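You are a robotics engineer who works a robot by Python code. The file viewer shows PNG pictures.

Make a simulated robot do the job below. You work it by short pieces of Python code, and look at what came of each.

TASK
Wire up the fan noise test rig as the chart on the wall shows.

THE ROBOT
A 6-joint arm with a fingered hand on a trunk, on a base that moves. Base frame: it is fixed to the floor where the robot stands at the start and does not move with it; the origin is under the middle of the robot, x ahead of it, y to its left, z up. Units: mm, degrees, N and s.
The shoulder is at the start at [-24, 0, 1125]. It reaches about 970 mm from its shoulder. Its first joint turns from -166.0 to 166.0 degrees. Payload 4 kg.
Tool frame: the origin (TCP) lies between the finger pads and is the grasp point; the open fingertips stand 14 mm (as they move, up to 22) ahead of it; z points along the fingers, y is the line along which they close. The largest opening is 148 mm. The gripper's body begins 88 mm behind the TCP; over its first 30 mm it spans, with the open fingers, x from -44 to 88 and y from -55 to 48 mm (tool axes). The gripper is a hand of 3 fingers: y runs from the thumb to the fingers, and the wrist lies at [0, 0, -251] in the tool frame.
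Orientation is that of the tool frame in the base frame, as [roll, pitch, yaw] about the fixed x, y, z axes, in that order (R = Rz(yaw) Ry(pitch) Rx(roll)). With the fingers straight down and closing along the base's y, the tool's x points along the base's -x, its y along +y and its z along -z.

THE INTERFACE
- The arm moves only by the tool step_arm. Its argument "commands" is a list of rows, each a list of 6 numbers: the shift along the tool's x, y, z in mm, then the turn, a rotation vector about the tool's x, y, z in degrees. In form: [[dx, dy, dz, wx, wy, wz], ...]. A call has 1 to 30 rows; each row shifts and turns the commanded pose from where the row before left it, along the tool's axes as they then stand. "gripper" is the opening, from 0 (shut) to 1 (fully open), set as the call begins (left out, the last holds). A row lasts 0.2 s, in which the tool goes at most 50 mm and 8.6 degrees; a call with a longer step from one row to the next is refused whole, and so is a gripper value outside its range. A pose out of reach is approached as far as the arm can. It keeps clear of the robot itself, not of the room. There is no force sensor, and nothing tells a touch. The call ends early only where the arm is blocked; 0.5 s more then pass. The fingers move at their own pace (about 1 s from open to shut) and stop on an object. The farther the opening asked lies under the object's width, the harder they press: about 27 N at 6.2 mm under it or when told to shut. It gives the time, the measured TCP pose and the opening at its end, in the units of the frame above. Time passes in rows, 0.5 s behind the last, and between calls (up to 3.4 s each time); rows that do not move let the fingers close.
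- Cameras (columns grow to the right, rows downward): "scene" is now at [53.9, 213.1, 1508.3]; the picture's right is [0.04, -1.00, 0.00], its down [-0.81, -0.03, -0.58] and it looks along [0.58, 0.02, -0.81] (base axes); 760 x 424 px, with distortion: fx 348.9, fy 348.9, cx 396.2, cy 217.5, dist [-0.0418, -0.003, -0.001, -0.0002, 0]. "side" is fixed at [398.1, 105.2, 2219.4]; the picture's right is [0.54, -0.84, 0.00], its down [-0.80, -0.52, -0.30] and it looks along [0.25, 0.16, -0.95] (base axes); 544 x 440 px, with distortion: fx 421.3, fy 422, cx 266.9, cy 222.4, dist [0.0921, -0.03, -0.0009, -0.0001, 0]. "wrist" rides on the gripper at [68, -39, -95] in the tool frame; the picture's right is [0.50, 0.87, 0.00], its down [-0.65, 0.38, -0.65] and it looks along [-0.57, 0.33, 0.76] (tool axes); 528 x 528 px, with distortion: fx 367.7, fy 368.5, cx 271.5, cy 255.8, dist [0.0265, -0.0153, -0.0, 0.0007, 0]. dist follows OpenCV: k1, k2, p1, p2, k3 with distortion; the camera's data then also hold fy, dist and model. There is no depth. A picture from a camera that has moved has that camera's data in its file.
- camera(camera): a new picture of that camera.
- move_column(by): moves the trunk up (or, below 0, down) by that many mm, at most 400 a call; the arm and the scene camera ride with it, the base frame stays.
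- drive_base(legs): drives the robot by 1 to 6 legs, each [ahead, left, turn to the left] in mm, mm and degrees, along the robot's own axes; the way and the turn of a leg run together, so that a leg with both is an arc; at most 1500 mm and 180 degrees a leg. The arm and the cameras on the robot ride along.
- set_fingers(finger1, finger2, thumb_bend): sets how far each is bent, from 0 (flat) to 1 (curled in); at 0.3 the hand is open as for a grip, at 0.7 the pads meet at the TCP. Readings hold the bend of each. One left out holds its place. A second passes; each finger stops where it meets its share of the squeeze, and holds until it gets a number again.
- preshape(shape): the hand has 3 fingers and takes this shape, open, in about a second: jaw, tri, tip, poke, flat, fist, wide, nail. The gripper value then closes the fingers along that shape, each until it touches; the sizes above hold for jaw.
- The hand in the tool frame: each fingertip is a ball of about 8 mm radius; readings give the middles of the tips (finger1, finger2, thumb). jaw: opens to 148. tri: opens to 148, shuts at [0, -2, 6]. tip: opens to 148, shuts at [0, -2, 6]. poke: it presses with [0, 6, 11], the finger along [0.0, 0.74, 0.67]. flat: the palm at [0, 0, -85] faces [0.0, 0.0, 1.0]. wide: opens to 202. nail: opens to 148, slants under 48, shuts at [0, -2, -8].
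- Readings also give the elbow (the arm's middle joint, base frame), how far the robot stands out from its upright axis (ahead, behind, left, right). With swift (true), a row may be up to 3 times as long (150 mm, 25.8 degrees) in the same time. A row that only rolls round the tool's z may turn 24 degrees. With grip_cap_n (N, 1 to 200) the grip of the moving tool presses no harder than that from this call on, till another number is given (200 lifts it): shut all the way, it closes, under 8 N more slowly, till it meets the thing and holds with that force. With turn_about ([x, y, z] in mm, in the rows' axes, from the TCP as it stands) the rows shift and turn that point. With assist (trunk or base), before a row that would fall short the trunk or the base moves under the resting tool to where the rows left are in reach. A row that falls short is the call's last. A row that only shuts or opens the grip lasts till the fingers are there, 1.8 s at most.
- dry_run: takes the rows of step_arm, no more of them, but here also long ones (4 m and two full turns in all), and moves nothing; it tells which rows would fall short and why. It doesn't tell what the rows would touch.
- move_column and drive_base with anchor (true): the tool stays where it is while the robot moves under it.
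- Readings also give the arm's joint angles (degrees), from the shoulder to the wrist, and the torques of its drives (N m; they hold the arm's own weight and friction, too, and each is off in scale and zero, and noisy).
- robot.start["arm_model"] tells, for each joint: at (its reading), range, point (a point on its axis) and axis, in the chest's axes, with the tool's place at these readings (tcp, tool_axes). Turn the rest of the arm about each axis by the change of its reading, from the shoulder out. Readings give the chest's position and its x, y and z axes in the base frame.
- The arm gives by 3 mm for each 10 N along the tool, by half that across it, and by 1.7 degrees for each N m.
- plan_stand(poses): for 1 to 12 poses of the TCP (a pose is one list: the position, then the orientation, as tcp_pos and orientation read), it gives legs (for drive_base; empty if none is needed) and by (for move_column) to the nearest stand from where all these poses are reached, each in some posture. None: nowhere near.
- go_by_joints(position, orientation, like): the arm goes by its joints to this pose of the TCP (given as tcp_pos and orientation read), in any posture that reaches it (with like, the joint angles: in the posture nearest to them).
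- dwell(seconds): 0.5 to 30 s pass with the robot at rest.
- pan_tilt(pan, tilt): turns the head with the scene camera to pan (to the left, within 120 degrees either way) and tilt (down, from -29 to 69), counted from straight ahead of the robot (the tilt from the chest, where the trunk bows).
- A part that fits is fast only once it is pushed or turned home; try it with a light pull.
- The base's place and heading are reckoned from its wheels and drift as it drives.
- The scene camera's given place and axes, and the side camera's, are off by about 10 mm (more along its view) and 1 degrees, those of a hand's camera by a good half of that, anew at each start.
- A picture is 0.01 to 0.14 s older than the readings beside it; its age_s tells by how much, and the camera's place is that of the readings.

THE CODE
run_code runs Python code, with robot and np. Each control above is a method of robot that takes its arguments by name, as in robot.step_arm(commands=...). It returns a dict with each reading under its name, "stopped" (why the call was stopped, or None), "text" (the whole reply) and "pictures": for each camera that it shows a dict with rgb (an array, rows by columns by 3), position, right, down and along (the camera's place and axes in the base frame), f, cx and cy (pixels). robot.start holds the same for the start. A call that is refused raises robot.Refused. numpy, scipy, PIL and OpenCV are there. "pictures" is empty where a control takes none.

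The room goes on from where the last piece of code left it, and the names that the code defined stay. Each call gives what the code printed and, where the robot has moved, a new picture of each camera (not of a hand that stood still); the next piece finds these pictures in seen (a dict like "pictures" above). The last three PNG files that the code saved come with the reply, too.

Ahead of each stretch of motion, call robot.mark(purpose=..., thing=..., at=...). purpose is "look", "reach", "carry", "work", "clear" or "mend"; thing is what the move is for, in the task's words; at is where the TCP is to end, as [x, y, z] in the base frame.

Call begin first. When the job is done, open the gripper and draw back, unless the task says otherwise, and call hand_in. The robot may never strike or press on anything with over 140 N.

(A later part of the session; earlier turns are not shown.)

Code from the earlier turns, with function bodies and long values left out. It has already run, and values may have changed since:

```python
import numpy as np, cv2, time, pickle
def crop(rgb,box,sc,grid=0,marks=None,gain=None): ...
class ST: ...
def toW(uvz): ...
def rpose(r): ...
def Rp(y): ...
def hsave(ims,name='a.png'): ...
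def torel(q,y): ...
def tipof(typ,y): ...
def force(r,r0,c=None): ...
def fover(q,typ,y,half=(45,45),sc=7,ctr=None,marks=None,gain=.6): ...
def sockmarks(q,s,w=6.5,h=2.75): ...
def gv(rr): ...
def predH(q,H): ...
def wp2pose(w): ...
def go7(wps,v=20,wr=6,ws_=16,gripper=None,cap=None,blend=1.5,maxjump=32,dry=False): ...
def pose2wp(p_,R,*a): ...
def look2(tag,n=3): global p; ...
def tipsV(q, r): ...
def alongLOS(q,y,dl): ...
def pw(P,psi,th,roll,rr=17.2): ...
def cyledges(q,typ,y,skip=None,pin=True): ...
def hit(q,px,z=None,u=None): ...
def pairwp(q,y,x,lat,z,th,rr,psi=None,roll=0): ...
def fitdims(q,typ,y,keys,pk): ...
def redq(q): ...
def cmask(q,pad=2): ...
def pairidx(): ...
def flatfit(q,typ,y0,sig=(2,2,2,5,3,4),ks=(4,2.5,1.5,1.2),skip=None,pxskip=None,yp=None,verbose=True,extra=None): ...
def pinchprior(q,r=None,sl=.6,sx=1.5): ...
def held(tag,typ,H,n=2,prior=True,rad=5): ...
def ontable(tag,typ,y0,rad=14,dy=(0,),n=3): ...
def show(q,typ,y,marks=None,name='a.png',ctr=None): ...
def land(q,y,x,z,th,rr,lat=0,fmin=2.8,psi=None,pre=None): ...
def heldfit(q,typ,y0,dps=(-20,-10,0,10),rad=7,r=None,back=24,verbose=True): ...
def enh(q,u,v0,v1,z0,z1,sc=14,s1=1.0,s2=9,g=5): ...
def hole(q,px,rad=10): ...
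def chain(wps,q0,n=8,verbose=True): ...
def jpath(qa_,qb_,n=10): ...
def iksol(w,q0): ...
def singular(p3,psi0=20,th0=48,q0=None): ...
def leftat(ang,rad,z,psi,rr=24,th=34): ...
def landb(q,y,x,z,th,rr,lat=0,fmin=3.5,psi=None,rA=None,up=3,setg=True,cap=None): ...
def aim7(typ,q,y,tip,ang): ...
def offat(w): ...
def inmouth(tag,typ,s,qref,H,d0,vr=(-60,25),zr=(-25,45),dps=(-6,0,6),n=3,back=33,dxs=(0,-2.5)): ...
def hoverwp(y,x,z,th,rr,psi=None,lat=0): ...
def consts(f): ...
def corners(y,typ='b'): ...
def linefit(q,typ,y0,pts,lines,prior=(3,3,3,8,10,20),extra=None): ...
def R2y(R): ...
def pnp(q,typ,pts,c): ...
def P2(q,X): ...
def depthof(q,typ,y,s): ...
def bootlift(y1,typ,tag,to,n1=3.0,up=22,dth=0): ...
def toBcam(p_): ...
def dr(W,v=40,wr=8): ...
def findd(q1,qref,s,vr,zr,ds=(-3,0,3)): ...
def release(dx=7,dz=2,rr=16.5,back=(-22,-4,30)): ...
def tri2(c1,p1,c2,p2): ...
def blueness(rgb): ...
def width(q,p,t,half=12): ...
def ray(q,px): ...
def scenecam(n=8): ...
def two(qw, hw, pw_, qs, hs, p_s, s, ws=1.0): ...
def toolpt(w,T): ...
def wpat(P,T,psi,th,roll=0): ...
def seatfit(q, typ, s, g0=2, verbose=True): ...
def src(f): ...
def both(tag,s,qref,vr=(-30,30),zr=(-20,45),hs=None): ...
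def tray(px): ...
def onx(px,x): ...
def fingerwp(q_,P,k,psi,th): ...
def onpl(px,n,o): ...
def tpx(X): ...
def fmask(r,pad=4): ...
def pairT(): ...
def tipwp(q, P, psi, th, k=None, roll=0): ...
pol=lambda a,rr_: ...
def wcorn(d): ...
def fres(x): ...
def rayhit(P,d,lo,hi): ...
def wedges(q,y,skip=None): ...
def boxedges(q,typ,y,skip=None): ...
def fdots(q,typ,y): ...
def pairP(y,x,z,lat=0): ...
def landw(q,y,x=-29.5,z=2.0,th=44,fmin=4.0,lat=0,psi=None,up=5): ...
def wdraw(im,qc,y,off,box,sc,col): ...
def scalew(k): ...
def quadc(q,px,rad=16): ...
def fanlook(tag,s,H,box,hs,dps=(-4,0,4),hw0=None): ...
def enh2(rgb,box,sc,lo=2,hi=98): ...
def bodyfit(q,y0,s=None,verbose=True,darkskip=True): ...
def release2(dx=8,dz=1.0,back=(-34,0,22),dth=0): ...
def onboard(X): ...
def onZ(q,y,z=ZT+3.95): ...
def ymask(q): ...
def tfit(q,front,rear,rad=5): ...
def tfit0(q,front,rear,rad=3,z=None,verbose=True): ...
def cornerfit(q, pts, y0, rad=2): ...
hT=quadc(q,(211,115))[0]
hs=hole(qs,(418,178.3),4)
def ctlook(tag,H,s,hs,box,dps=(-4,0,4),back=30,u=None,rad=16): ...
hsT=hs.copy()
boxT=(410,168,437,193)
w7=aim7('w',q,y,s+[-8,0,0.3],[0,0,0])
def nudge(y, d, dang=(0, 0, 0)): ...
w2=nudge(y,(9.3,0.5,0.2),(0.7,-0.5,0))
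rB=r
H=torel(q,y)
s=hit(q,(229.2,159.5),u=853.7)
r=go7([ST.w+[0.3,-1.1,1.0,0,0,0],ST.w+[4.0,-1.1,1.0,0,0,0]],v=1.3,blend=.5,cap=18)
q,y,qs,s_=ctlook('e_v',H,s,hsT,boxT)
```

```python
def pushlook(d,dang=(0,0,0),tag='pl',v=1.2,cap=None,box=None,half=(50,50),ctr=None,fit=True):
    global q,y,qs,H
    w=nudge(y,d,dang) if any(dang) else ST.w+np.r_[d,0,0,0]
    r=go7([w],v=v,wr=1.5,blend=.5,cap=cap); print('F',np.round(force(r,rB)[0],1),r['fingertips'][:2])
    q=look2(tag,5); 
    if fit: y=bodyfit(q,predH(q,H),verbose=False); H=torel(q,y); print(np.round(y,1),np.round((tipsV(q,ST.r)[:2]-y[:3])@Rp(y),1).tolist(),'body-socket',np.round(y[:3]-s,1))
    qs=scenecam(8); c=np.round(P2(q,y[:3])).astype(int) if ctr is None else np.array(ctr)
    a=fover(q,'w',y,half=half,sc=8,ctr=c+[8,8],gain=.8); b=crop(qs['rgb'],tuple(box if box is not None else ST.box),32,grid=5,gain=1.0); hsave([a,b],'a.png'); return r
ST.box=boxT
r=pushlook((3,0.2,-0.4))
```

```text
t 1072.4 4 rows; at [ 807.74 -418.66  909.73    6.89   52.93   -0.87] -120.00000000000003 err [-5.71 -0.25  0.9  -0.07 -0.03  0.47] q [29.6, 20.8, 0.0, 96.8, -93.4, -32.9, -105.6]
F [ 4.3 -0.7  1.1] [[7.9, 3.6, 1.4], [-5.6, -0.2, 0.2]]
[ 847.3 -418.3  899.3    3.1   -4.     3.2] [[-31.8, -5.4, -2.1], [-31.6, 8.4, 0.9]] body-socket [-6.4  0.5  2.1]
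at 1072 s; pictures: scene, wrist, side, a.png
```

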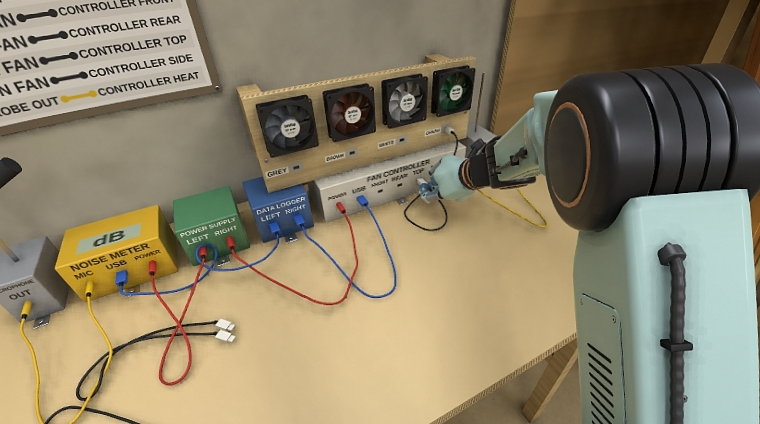

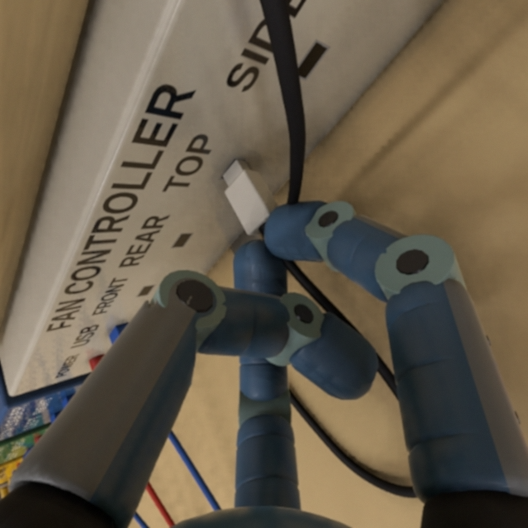

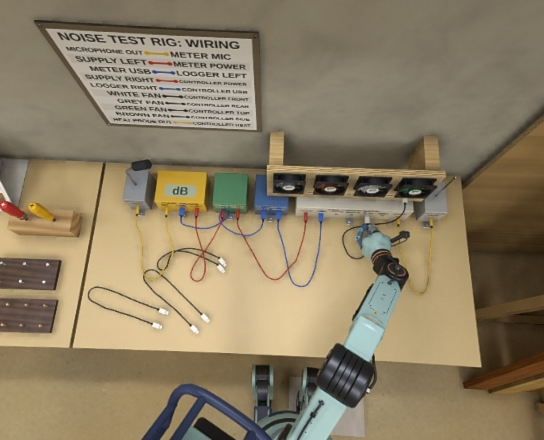

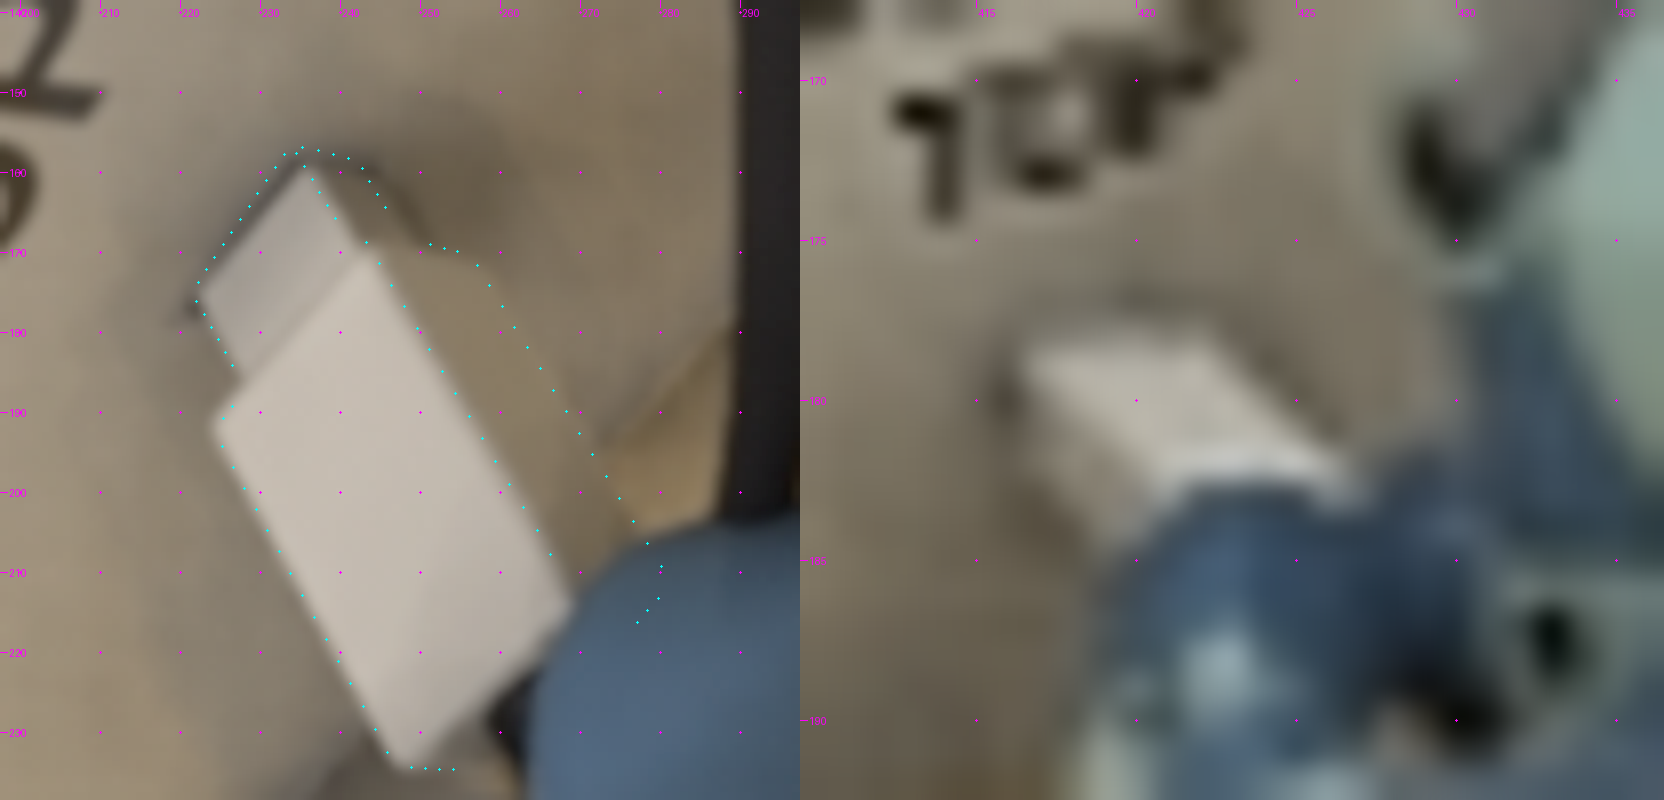

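```python
r=pushlook((4,0.9,-1.6),cap=20)
```

```text
t 1073.5 5 rows; at [ 811.74 -417.76  908.13    6.89   52.93   -0.87] -120.00000000000003 err [-5.38 -0.91  0.51 -0.27 -0.13  0.47] q [29.3, 21.1, 0.0, 96.4, -93.4, -32.5, -105.5]
F [ 9.6 -0.4  0.4] [[6.3, 4.7, 1.9], [-7.8, 0.2, 1.3]]
[ 849.1 -417.3  897.1    4.1   -4.5   -1.2] [[-30.0, -3.0, -4.2], [-28.7, 11.1, 0.1]] body-socket [-4.6  1.5 -0.2]
at 1074 s; pictures: scene, wrist, side, a.png
```

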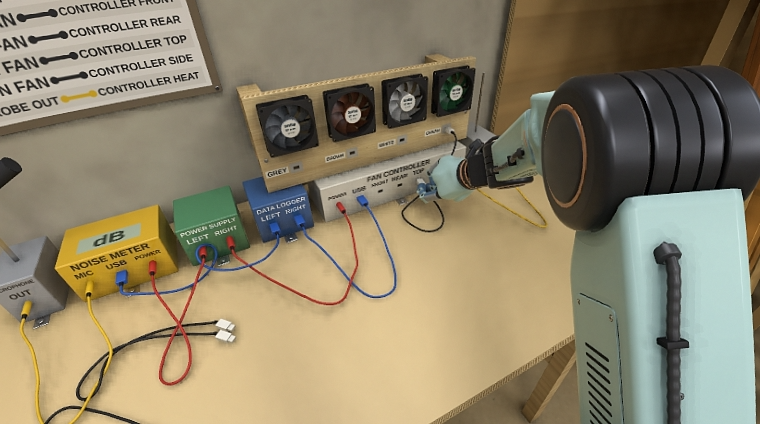

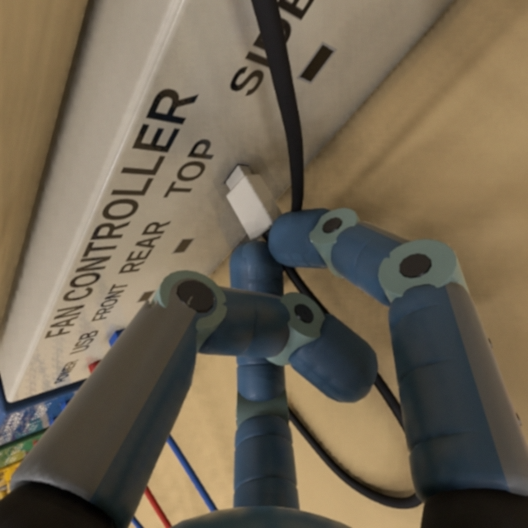

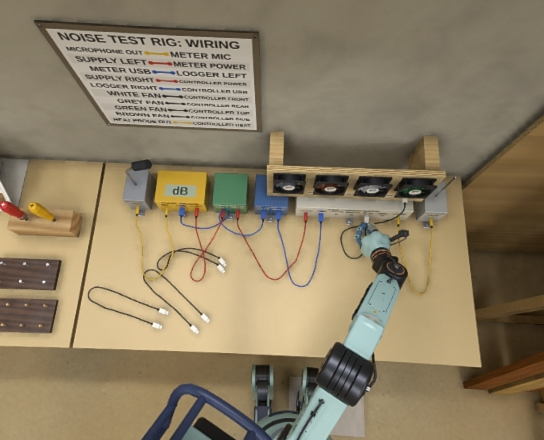

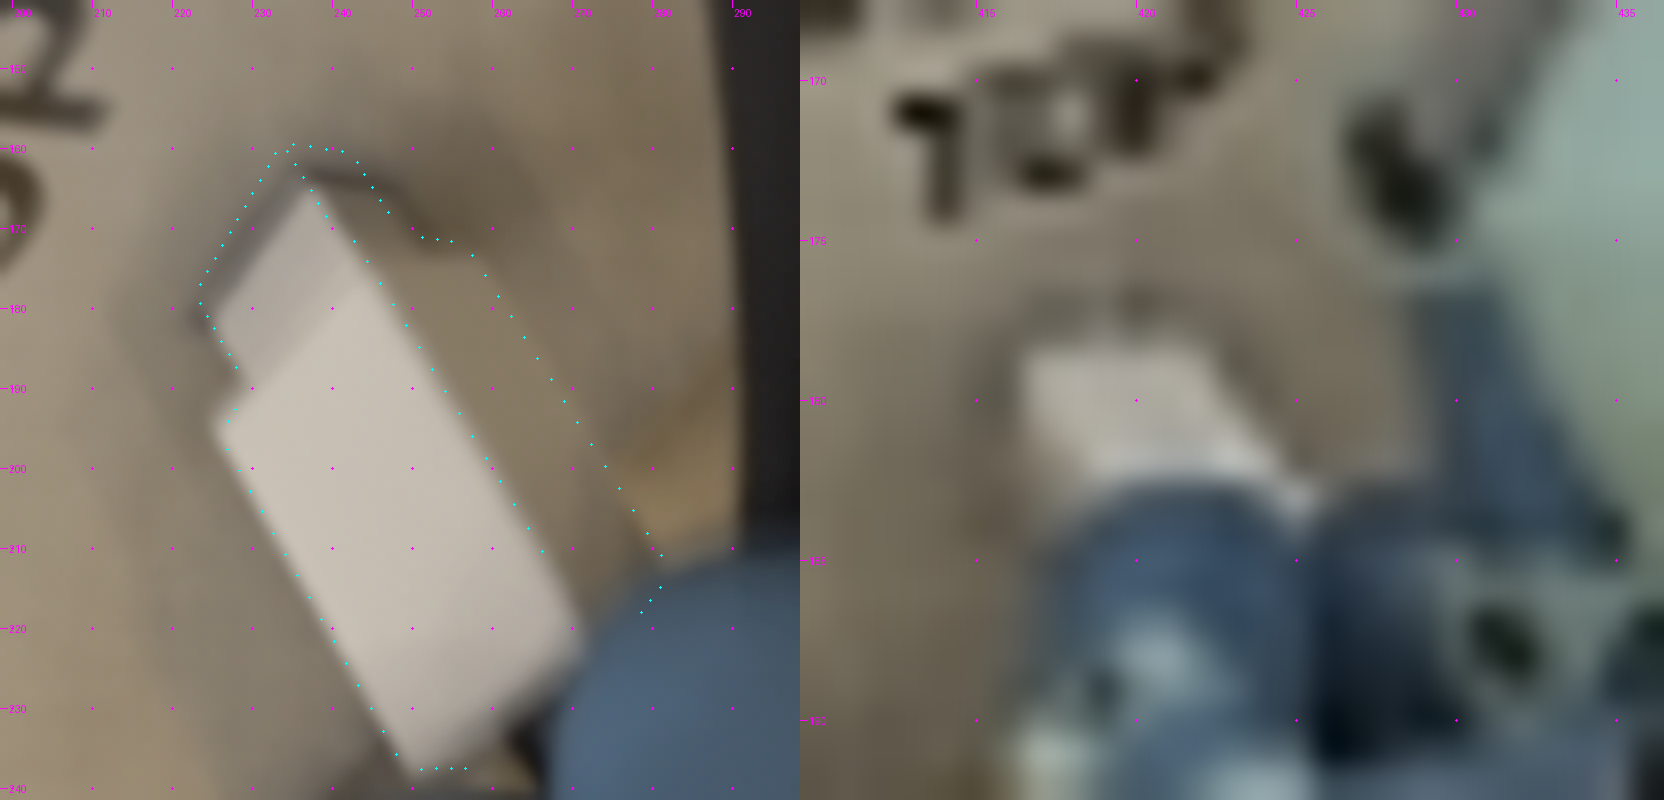

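```python
def pinchline(q,s):
    V=tipsV(q,ST.r)[:2]; d=s-V.mean(0); print('pinch->socket',np.round(d,1),'yaw %.1f pitch %.1f'%(np.degrees(np.arctan2(d[1],d[0])),np.degrees(np.arctan2(d[2],d[0]))),'tips',np.round(V-s,1).tolist()); return d
hR=quadc(q,(183,245),10)[0]; hS=quadc(q,(317,63),22)[0]; print(hR,hS)
for u in (851,853.7,856):
    a_,b_=hit(q,hR,u=u),hit(q,hS,u=u); m=(a_+b_)/2; print(u,np.round(m,1),a_[1]-b_[1]); pinchline(q,m)
qsb=toBcam(qs); m=(hit(q,hR,u=854)+hit(q,hS,u=854))/2
ims=[]
for yaw,pit in [(4,-4.5),(0,0),(-5,4)]:
    yy=np.r_[m,yaw,pit,0]; yy[:3]=m-5.8*Rp(yy)[:,0]
    ims.append(wdraw(crop(qs['rgb'],(412,172,432,190),30,grid=5,gain=1.0),qsb,yy,hsT-P2(qsb,m),(412,172,432,190),30,(255,0,0)))
hsave(ims,'a.png')
```

```text
[182.47 244.64] [315.18  62.57]
851 [ 851.  -421.4  901.6] 96.02488744415945
pinch->socket [31.5 -6.   4.4] yaw -10.7 pitch 7.9 tips [[-31.8, -1.2, -6.3], [-31.2, 13.1, -2.4]]
853.7 [ 853.7 -418.8  898.4] 99.25616876844566
pinch->socket [34.2 -3.4  1.1] yaw -5.7 pitch 1.9 tips [[-34.5, -3.7, -3.0], [-33.9, 10.6, 0.8]]
856 [ 856.  -416.6  895.6] 102.00874174839316
pinch->socket [36.5 -1.2 -1.7] yaw -1.9 pitch -2.6 tips [[-36.8, -5.9, -0.3], [-36.2, 8.4, 3.6]]
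at 1074 s; pictures: a.png
```

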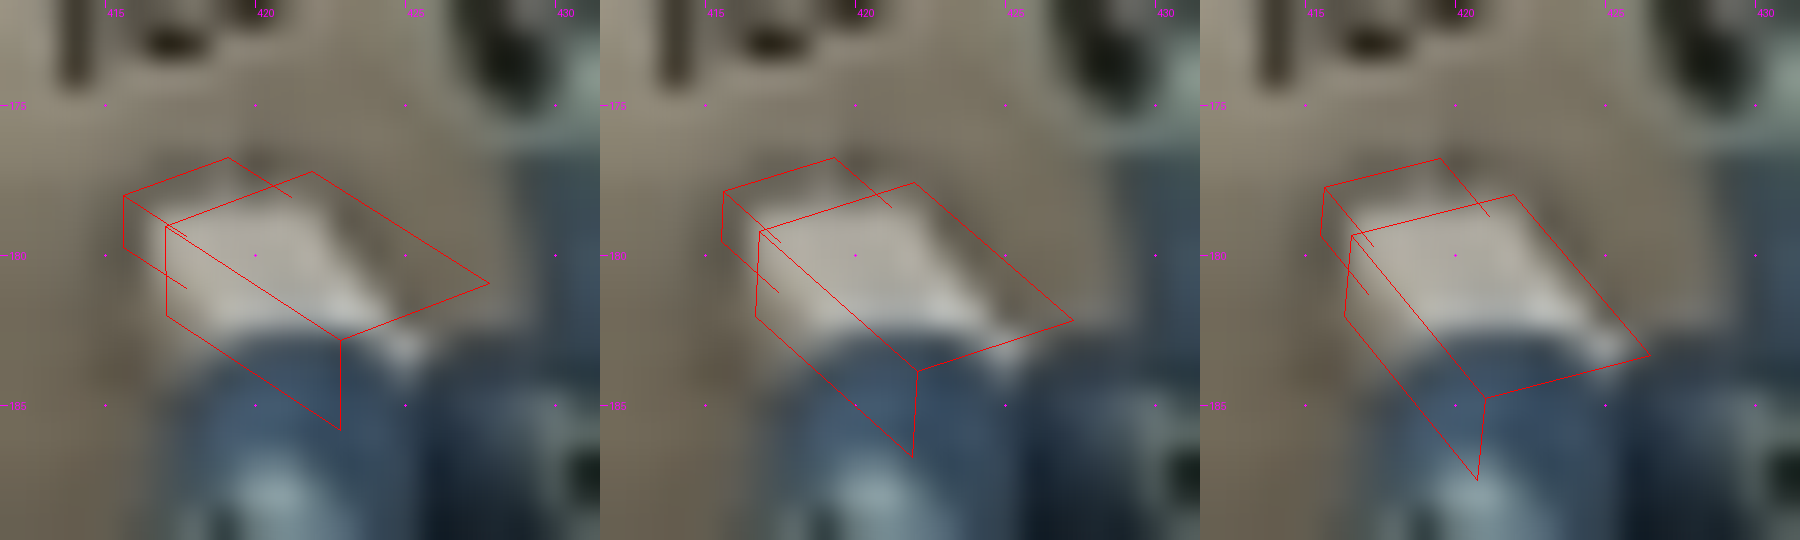

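```python
r=pushlook((0.6,-2.8,2.4),v=1.0)
hR=quadc(q,(183,245),10)[0]; hS=quadc(q,(317,63),22)[0]; print(hR,hS)
m=(hit(q,hR,u=854.3)+hit(q,hS,u=854.3))/2; pinchline(q,m)
def sceneang(qs,m,hs,box,gap,angs=((4,-4),(0,0),(-5,4)),name='b.png'):
    qsb=toBcam(qs); ims=[]
    for yaw,pit in angs:
        yy=np.r_[m,yaw,pit,0]; yy[:3]=m-gap*Rp(yy)[:,0]
        ims.append(wdraw(crop(qs['rgb'],box,30,grid=5,gain=1.0),qsb,yy,hs-P2(qsb,m),box,30,(255,0,0)))
    hsave(ims,name)
sceneang(qs,m,hsT,(412,172,432,190),5)
```

```text
t 1075.4 5 rows; at [ 812.34 -420.56  910.53    6.89   52.93   -0.87] -120.00000000000003 err [-5.06  0.82  0.91  0.33 -0.13  0.47] q [29.6, 21.4, 0.0, 95.6, -94.4, -33.1, -104.6]
F [ 9.4 -4.2 -0.1] [[5.4, 5.9, 2.0], [-8.0, 0.2, 2.1]]
[ 847.7 -420.   899.2    6.    -7.2   -2.2] [[-29.7, -1.3, -6.3], [-27.0, 12.0, -1.0]] body-socket [-6.  -1.2  2. ]
[185.43 247.46] [311.23  70.07]
pinch->socket [35.6 -0.4 -0.8] yaw -0.7 pitch -1.3 tips [[-36.5, -6.4, -1.4], [-34.7, 7.3, 3.0]]
at 1075 s; pictures: scene, wrist, side, a.png, b.png
```

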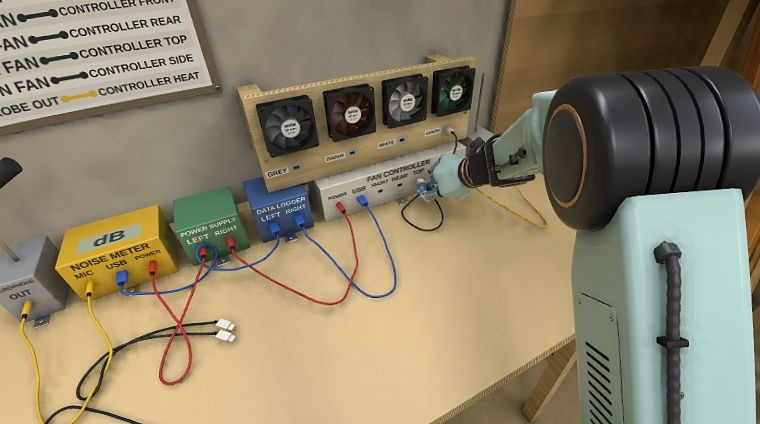

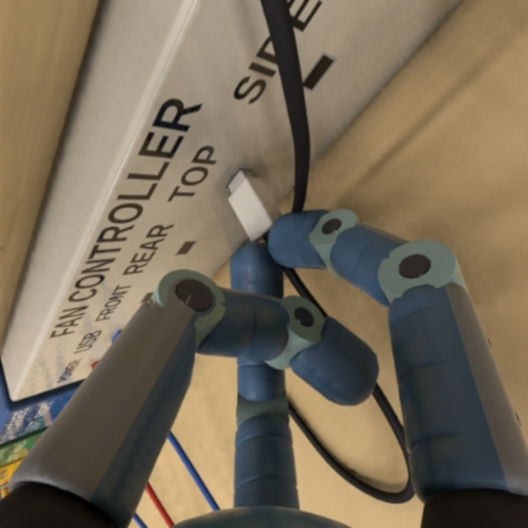

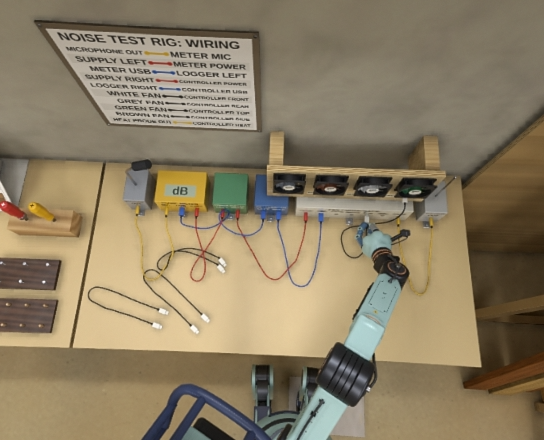

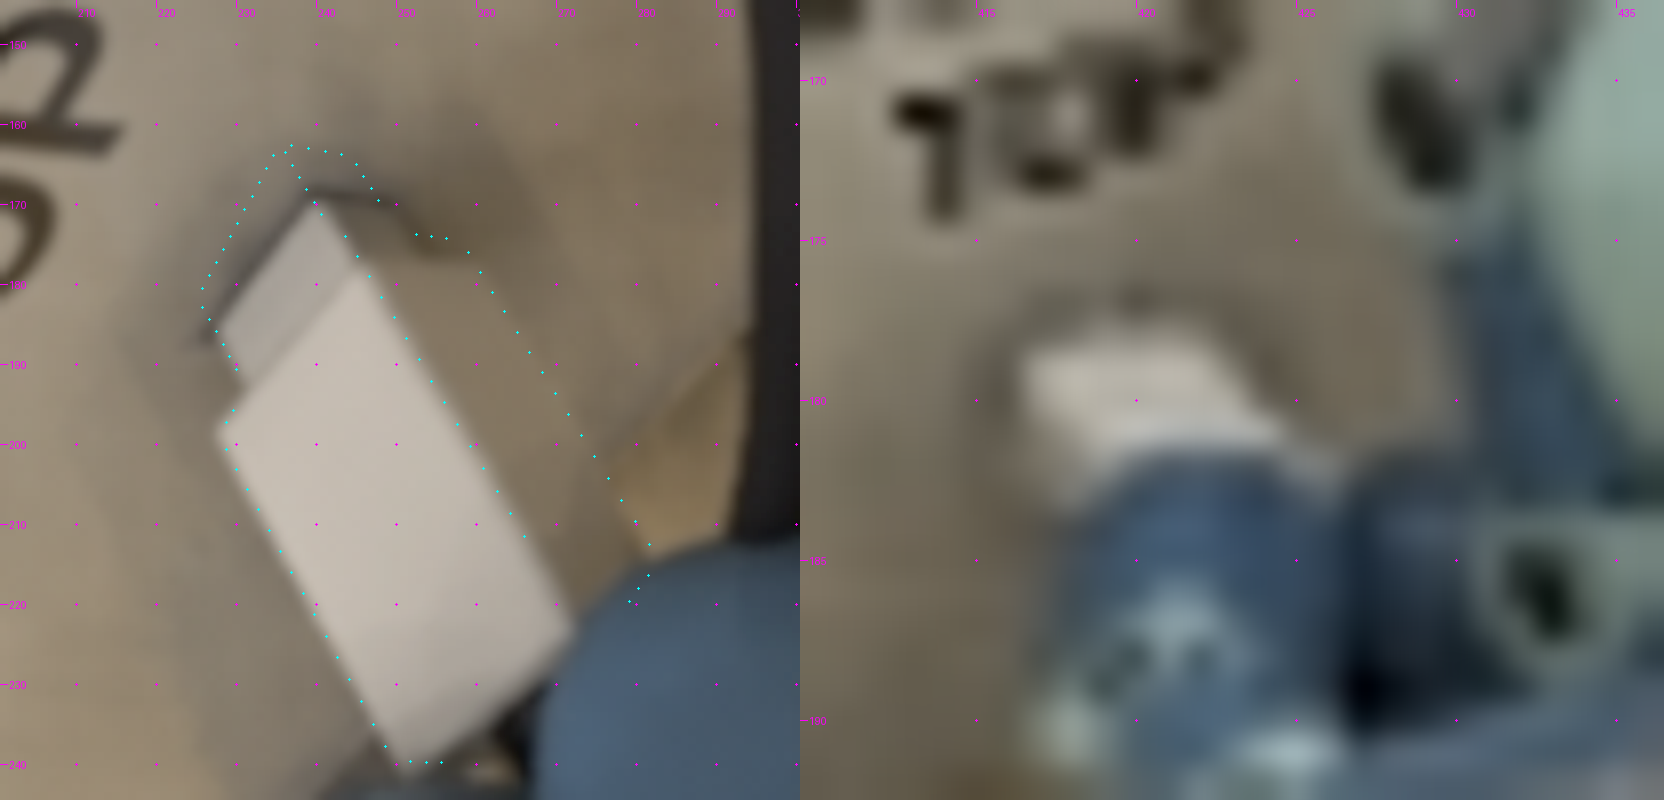

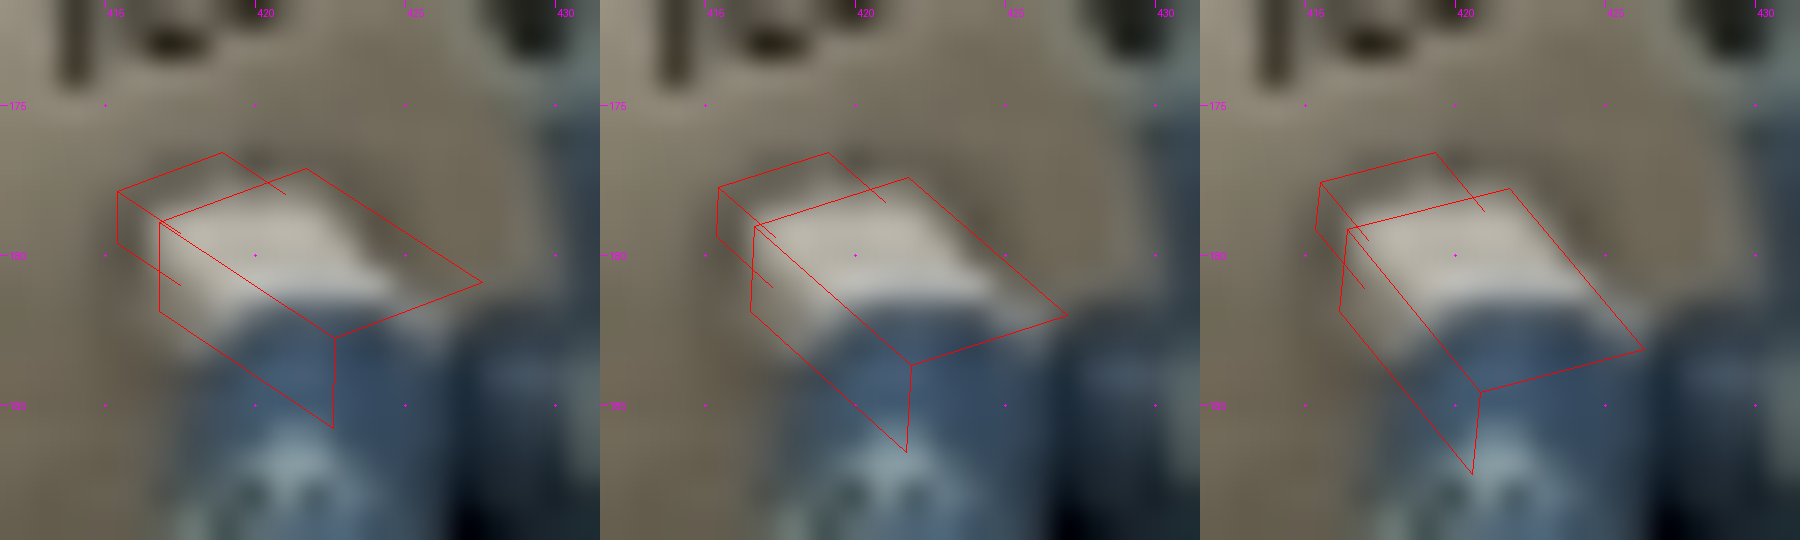

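```python
r=pushlook((3.5,0.3,0.2),v=1.0)
hR=quadc(q,hR+[2,3],10)[0]; hS=quadc(q,hS+[1,4],22)[0]; print(hR,hS)
m=(hit(q,hR,u=854.3)+hit(q,hS,u=854.3))/2; pinchline(q,m)
sceneang(qs,m,hsT,(412,172,432,190),3)
```

```text
t 1076.9 5 rows; at [ 815.84 -420.26  910.73    6.89   52.93   -0.87] -120.00000000000003 err [-6.31  0.23  0.1   0.23 -0.03  0.47] q [29.4, 21.7, 0.0, 95.0, -95.0, -32.9, -103.8]
F [11.6 -4.3 -0.7] [[4.9, 5.7, 1.9], [-9.0, 0.5, 1.8]]
[ 850.2 -418.6  899.1    5.6   -7.8   -2.7] [[-28.4, -0.3, -6.3], [-26.3, 13.5, -1.2]] body-socket [-3.5  0.2  1.9]
[188.4  249.71] [318.04  71.92]
pinch->socket [32.3 -3.4 -0. ] yaw -6.0 pitch -0.0 tips [[-32.9, -3.7, -2.1], [-31.6, 10.5, 2.1]]
at 1077 s; pictures: scene, wrist, side, a.png, b.png
```

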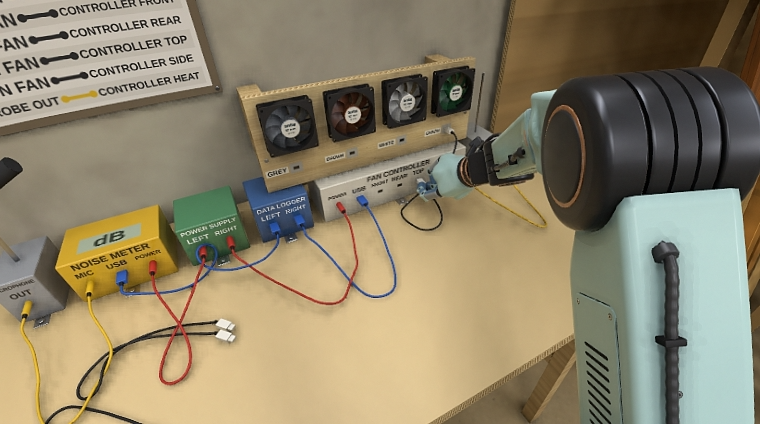

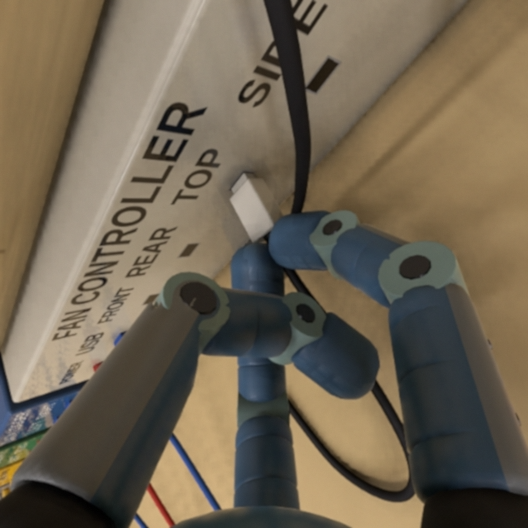

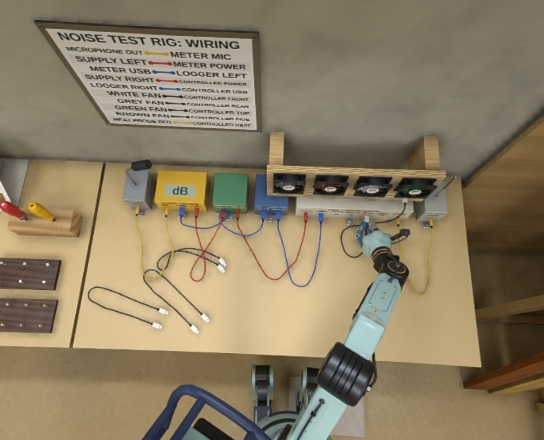

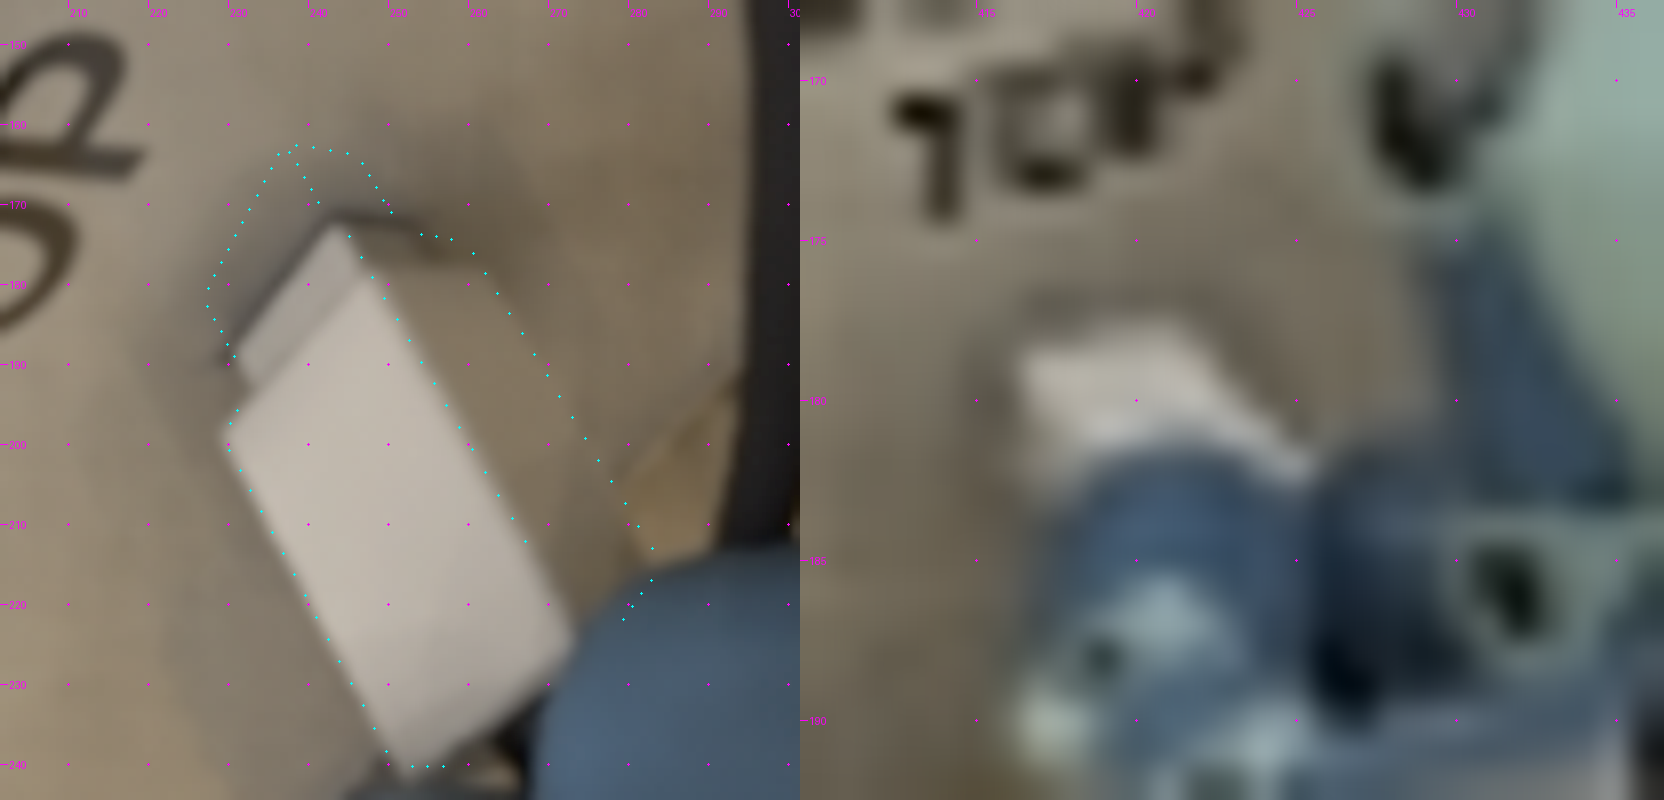

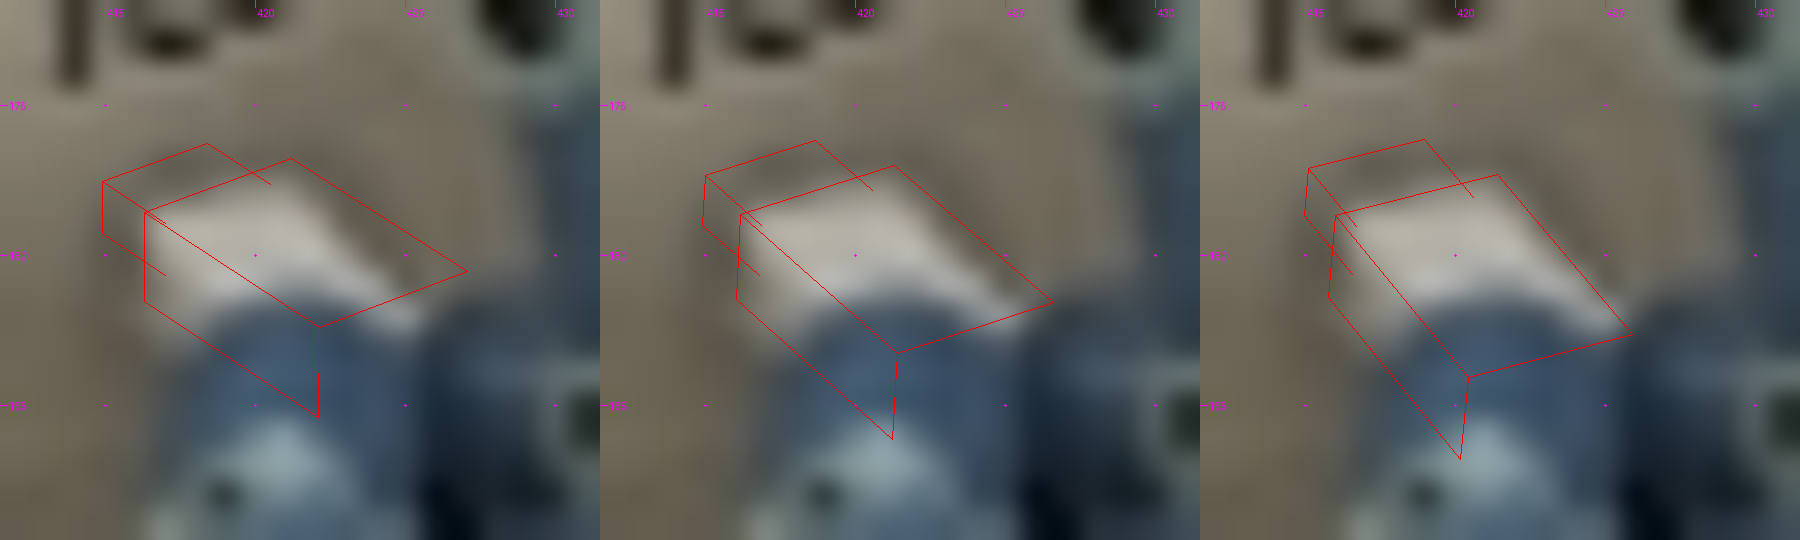

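```python
r=pushlook((4.5,-0.6,0.7),v=1.0)
hR=quadc(q,hR+[2,3],10)[0]; hS=quadc(q,hS+[1,4],22)[0]; print(hR,hS)
m=(hit(q,hR,u=854.3)+hit(q,hS,u=854.3))/2; pinchline(q,m)
```

```text
t 1078.2 6 rows; at [ 820.34 -420.86  911.43    6.89   52.93   -0.87] -120.00000000000003 err [-8.06  2.68  1.21  0.33 -0.13  0.47] q [29.2, 21.9, 0.0, 94.3, -95.7, -32.9, -102.9]
F [13.5 -3.6 -0.3] [[4.9, 5.7, 1.9], [-9.0, 0.5, 1.8]]
[ 853.  -419.5  900.3    3.1   -7.3   -1.9] [[-28.5, -1.9, -5.5], [-27.0, 12.0, -0.7]] body-socket [-0.7 -0.7  3.1]
[192.11 255.96] [325.97  71.43]
pinch->socket [29.5 -3.7 -0.3] yaw -7.1 pitch -0.6 tips [[-30.1, -3.4, -1.7], [-28.8, 10.8, 2.4]]
at 1078 s; pictures: scene, wrist, side, a.png
```

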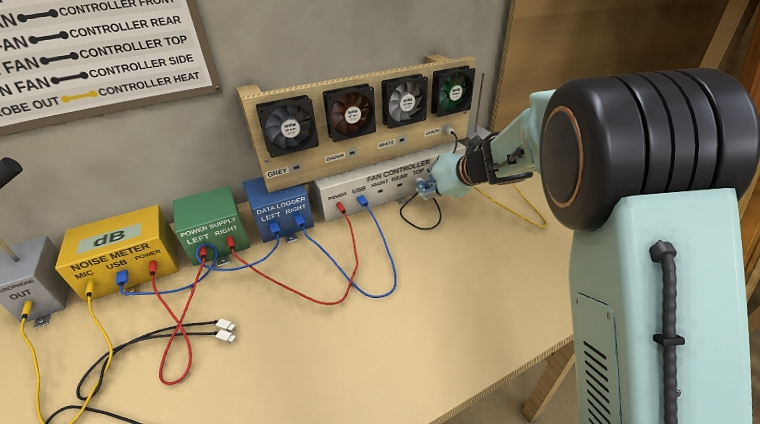

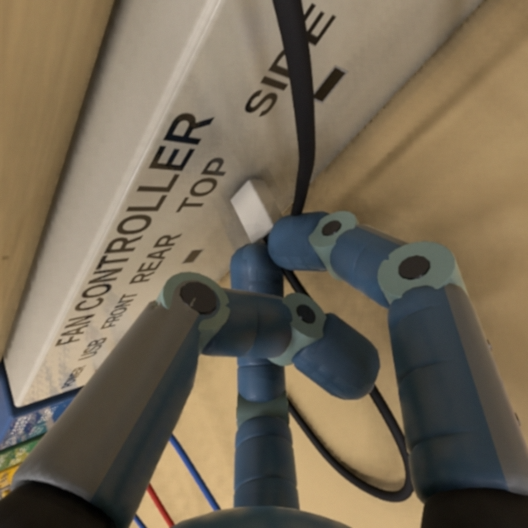

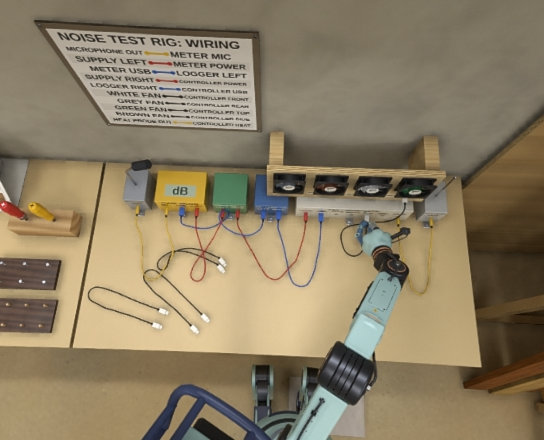

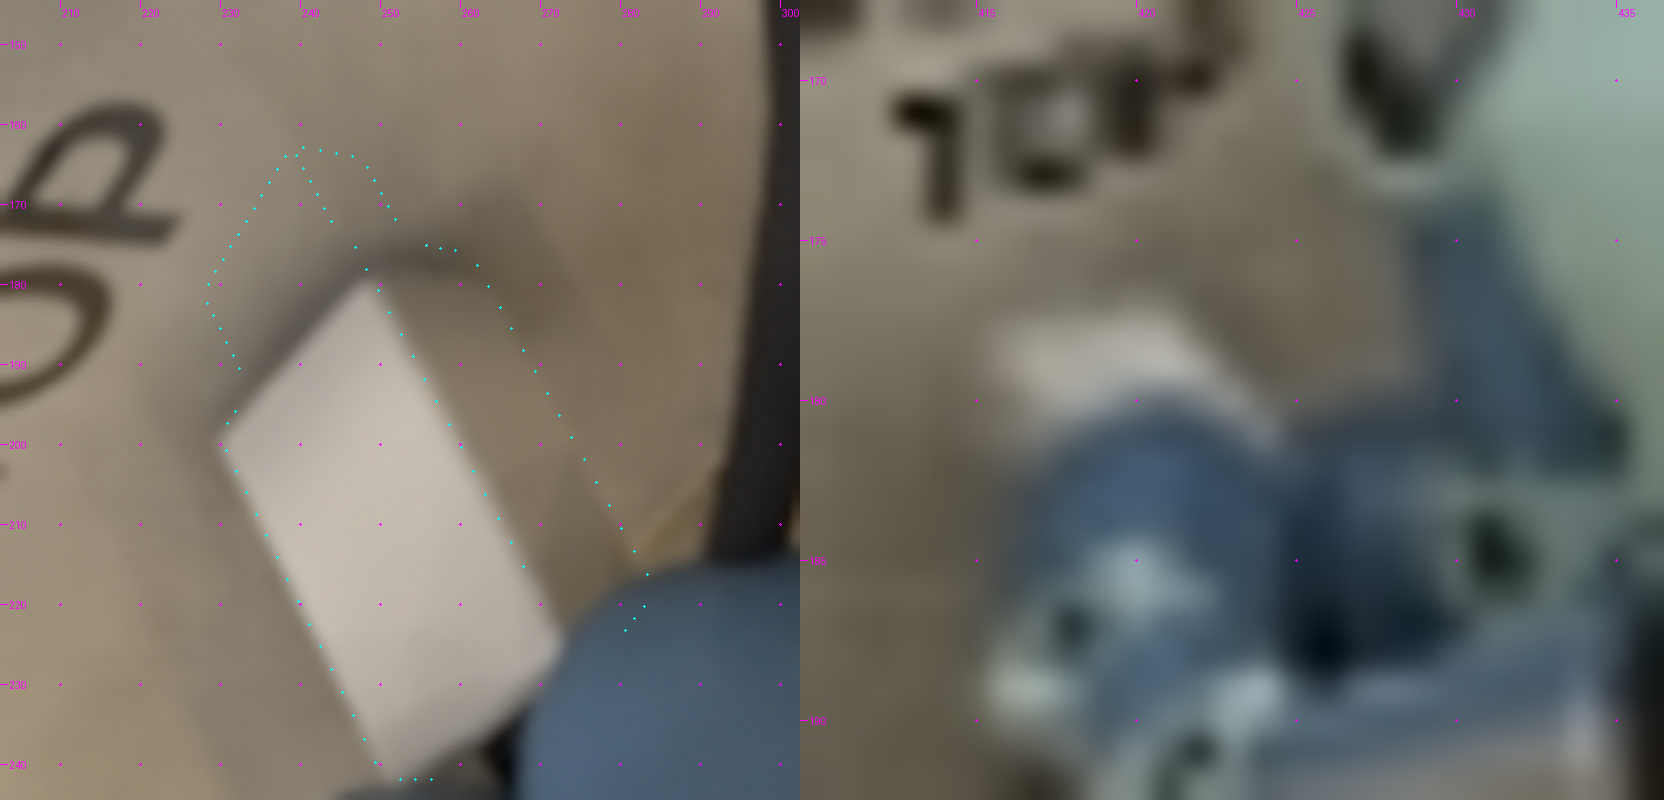

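```python
q0=q
r=pushlook((2.2,0,0),v=1.0)
hR2=quadc(q,hR+[1,1],10)[0]; print(hR2-hR)
hsave([crop(q0['rgb'],(195,150,285,250),8,grid=10,gain=.8),crop(q['rgb'],(195,150,285,250),8,grid=10,gain=.8)],'a.png')
```

```text
t 1079.4 4 rows; at [ 822.54 -420.86  911.43    6.89   52.93   -0.87] -120.00000000000003 err [-9.1   0.94  2.4   0.23 -0.03  0.47] q [29.2, 22.1, 0.0, 93.9, -96.1, -32.9, -102.4]
F [19.  -3.6 -1.5] [[5.1, 7.1, 1.8], [-8.5, 1.3, 2.1]]
[ 853.3 -419.2  897.9    3.    -8.6   -1. ] [[-29.2, -3.2, -4.8], [-27.1, 10.6, 0.1]] body-socket [-0.4 -0.3  0.7]
[2.94 1.69]
at 1079 s; pictures: scene, wrist, side, a.png
```

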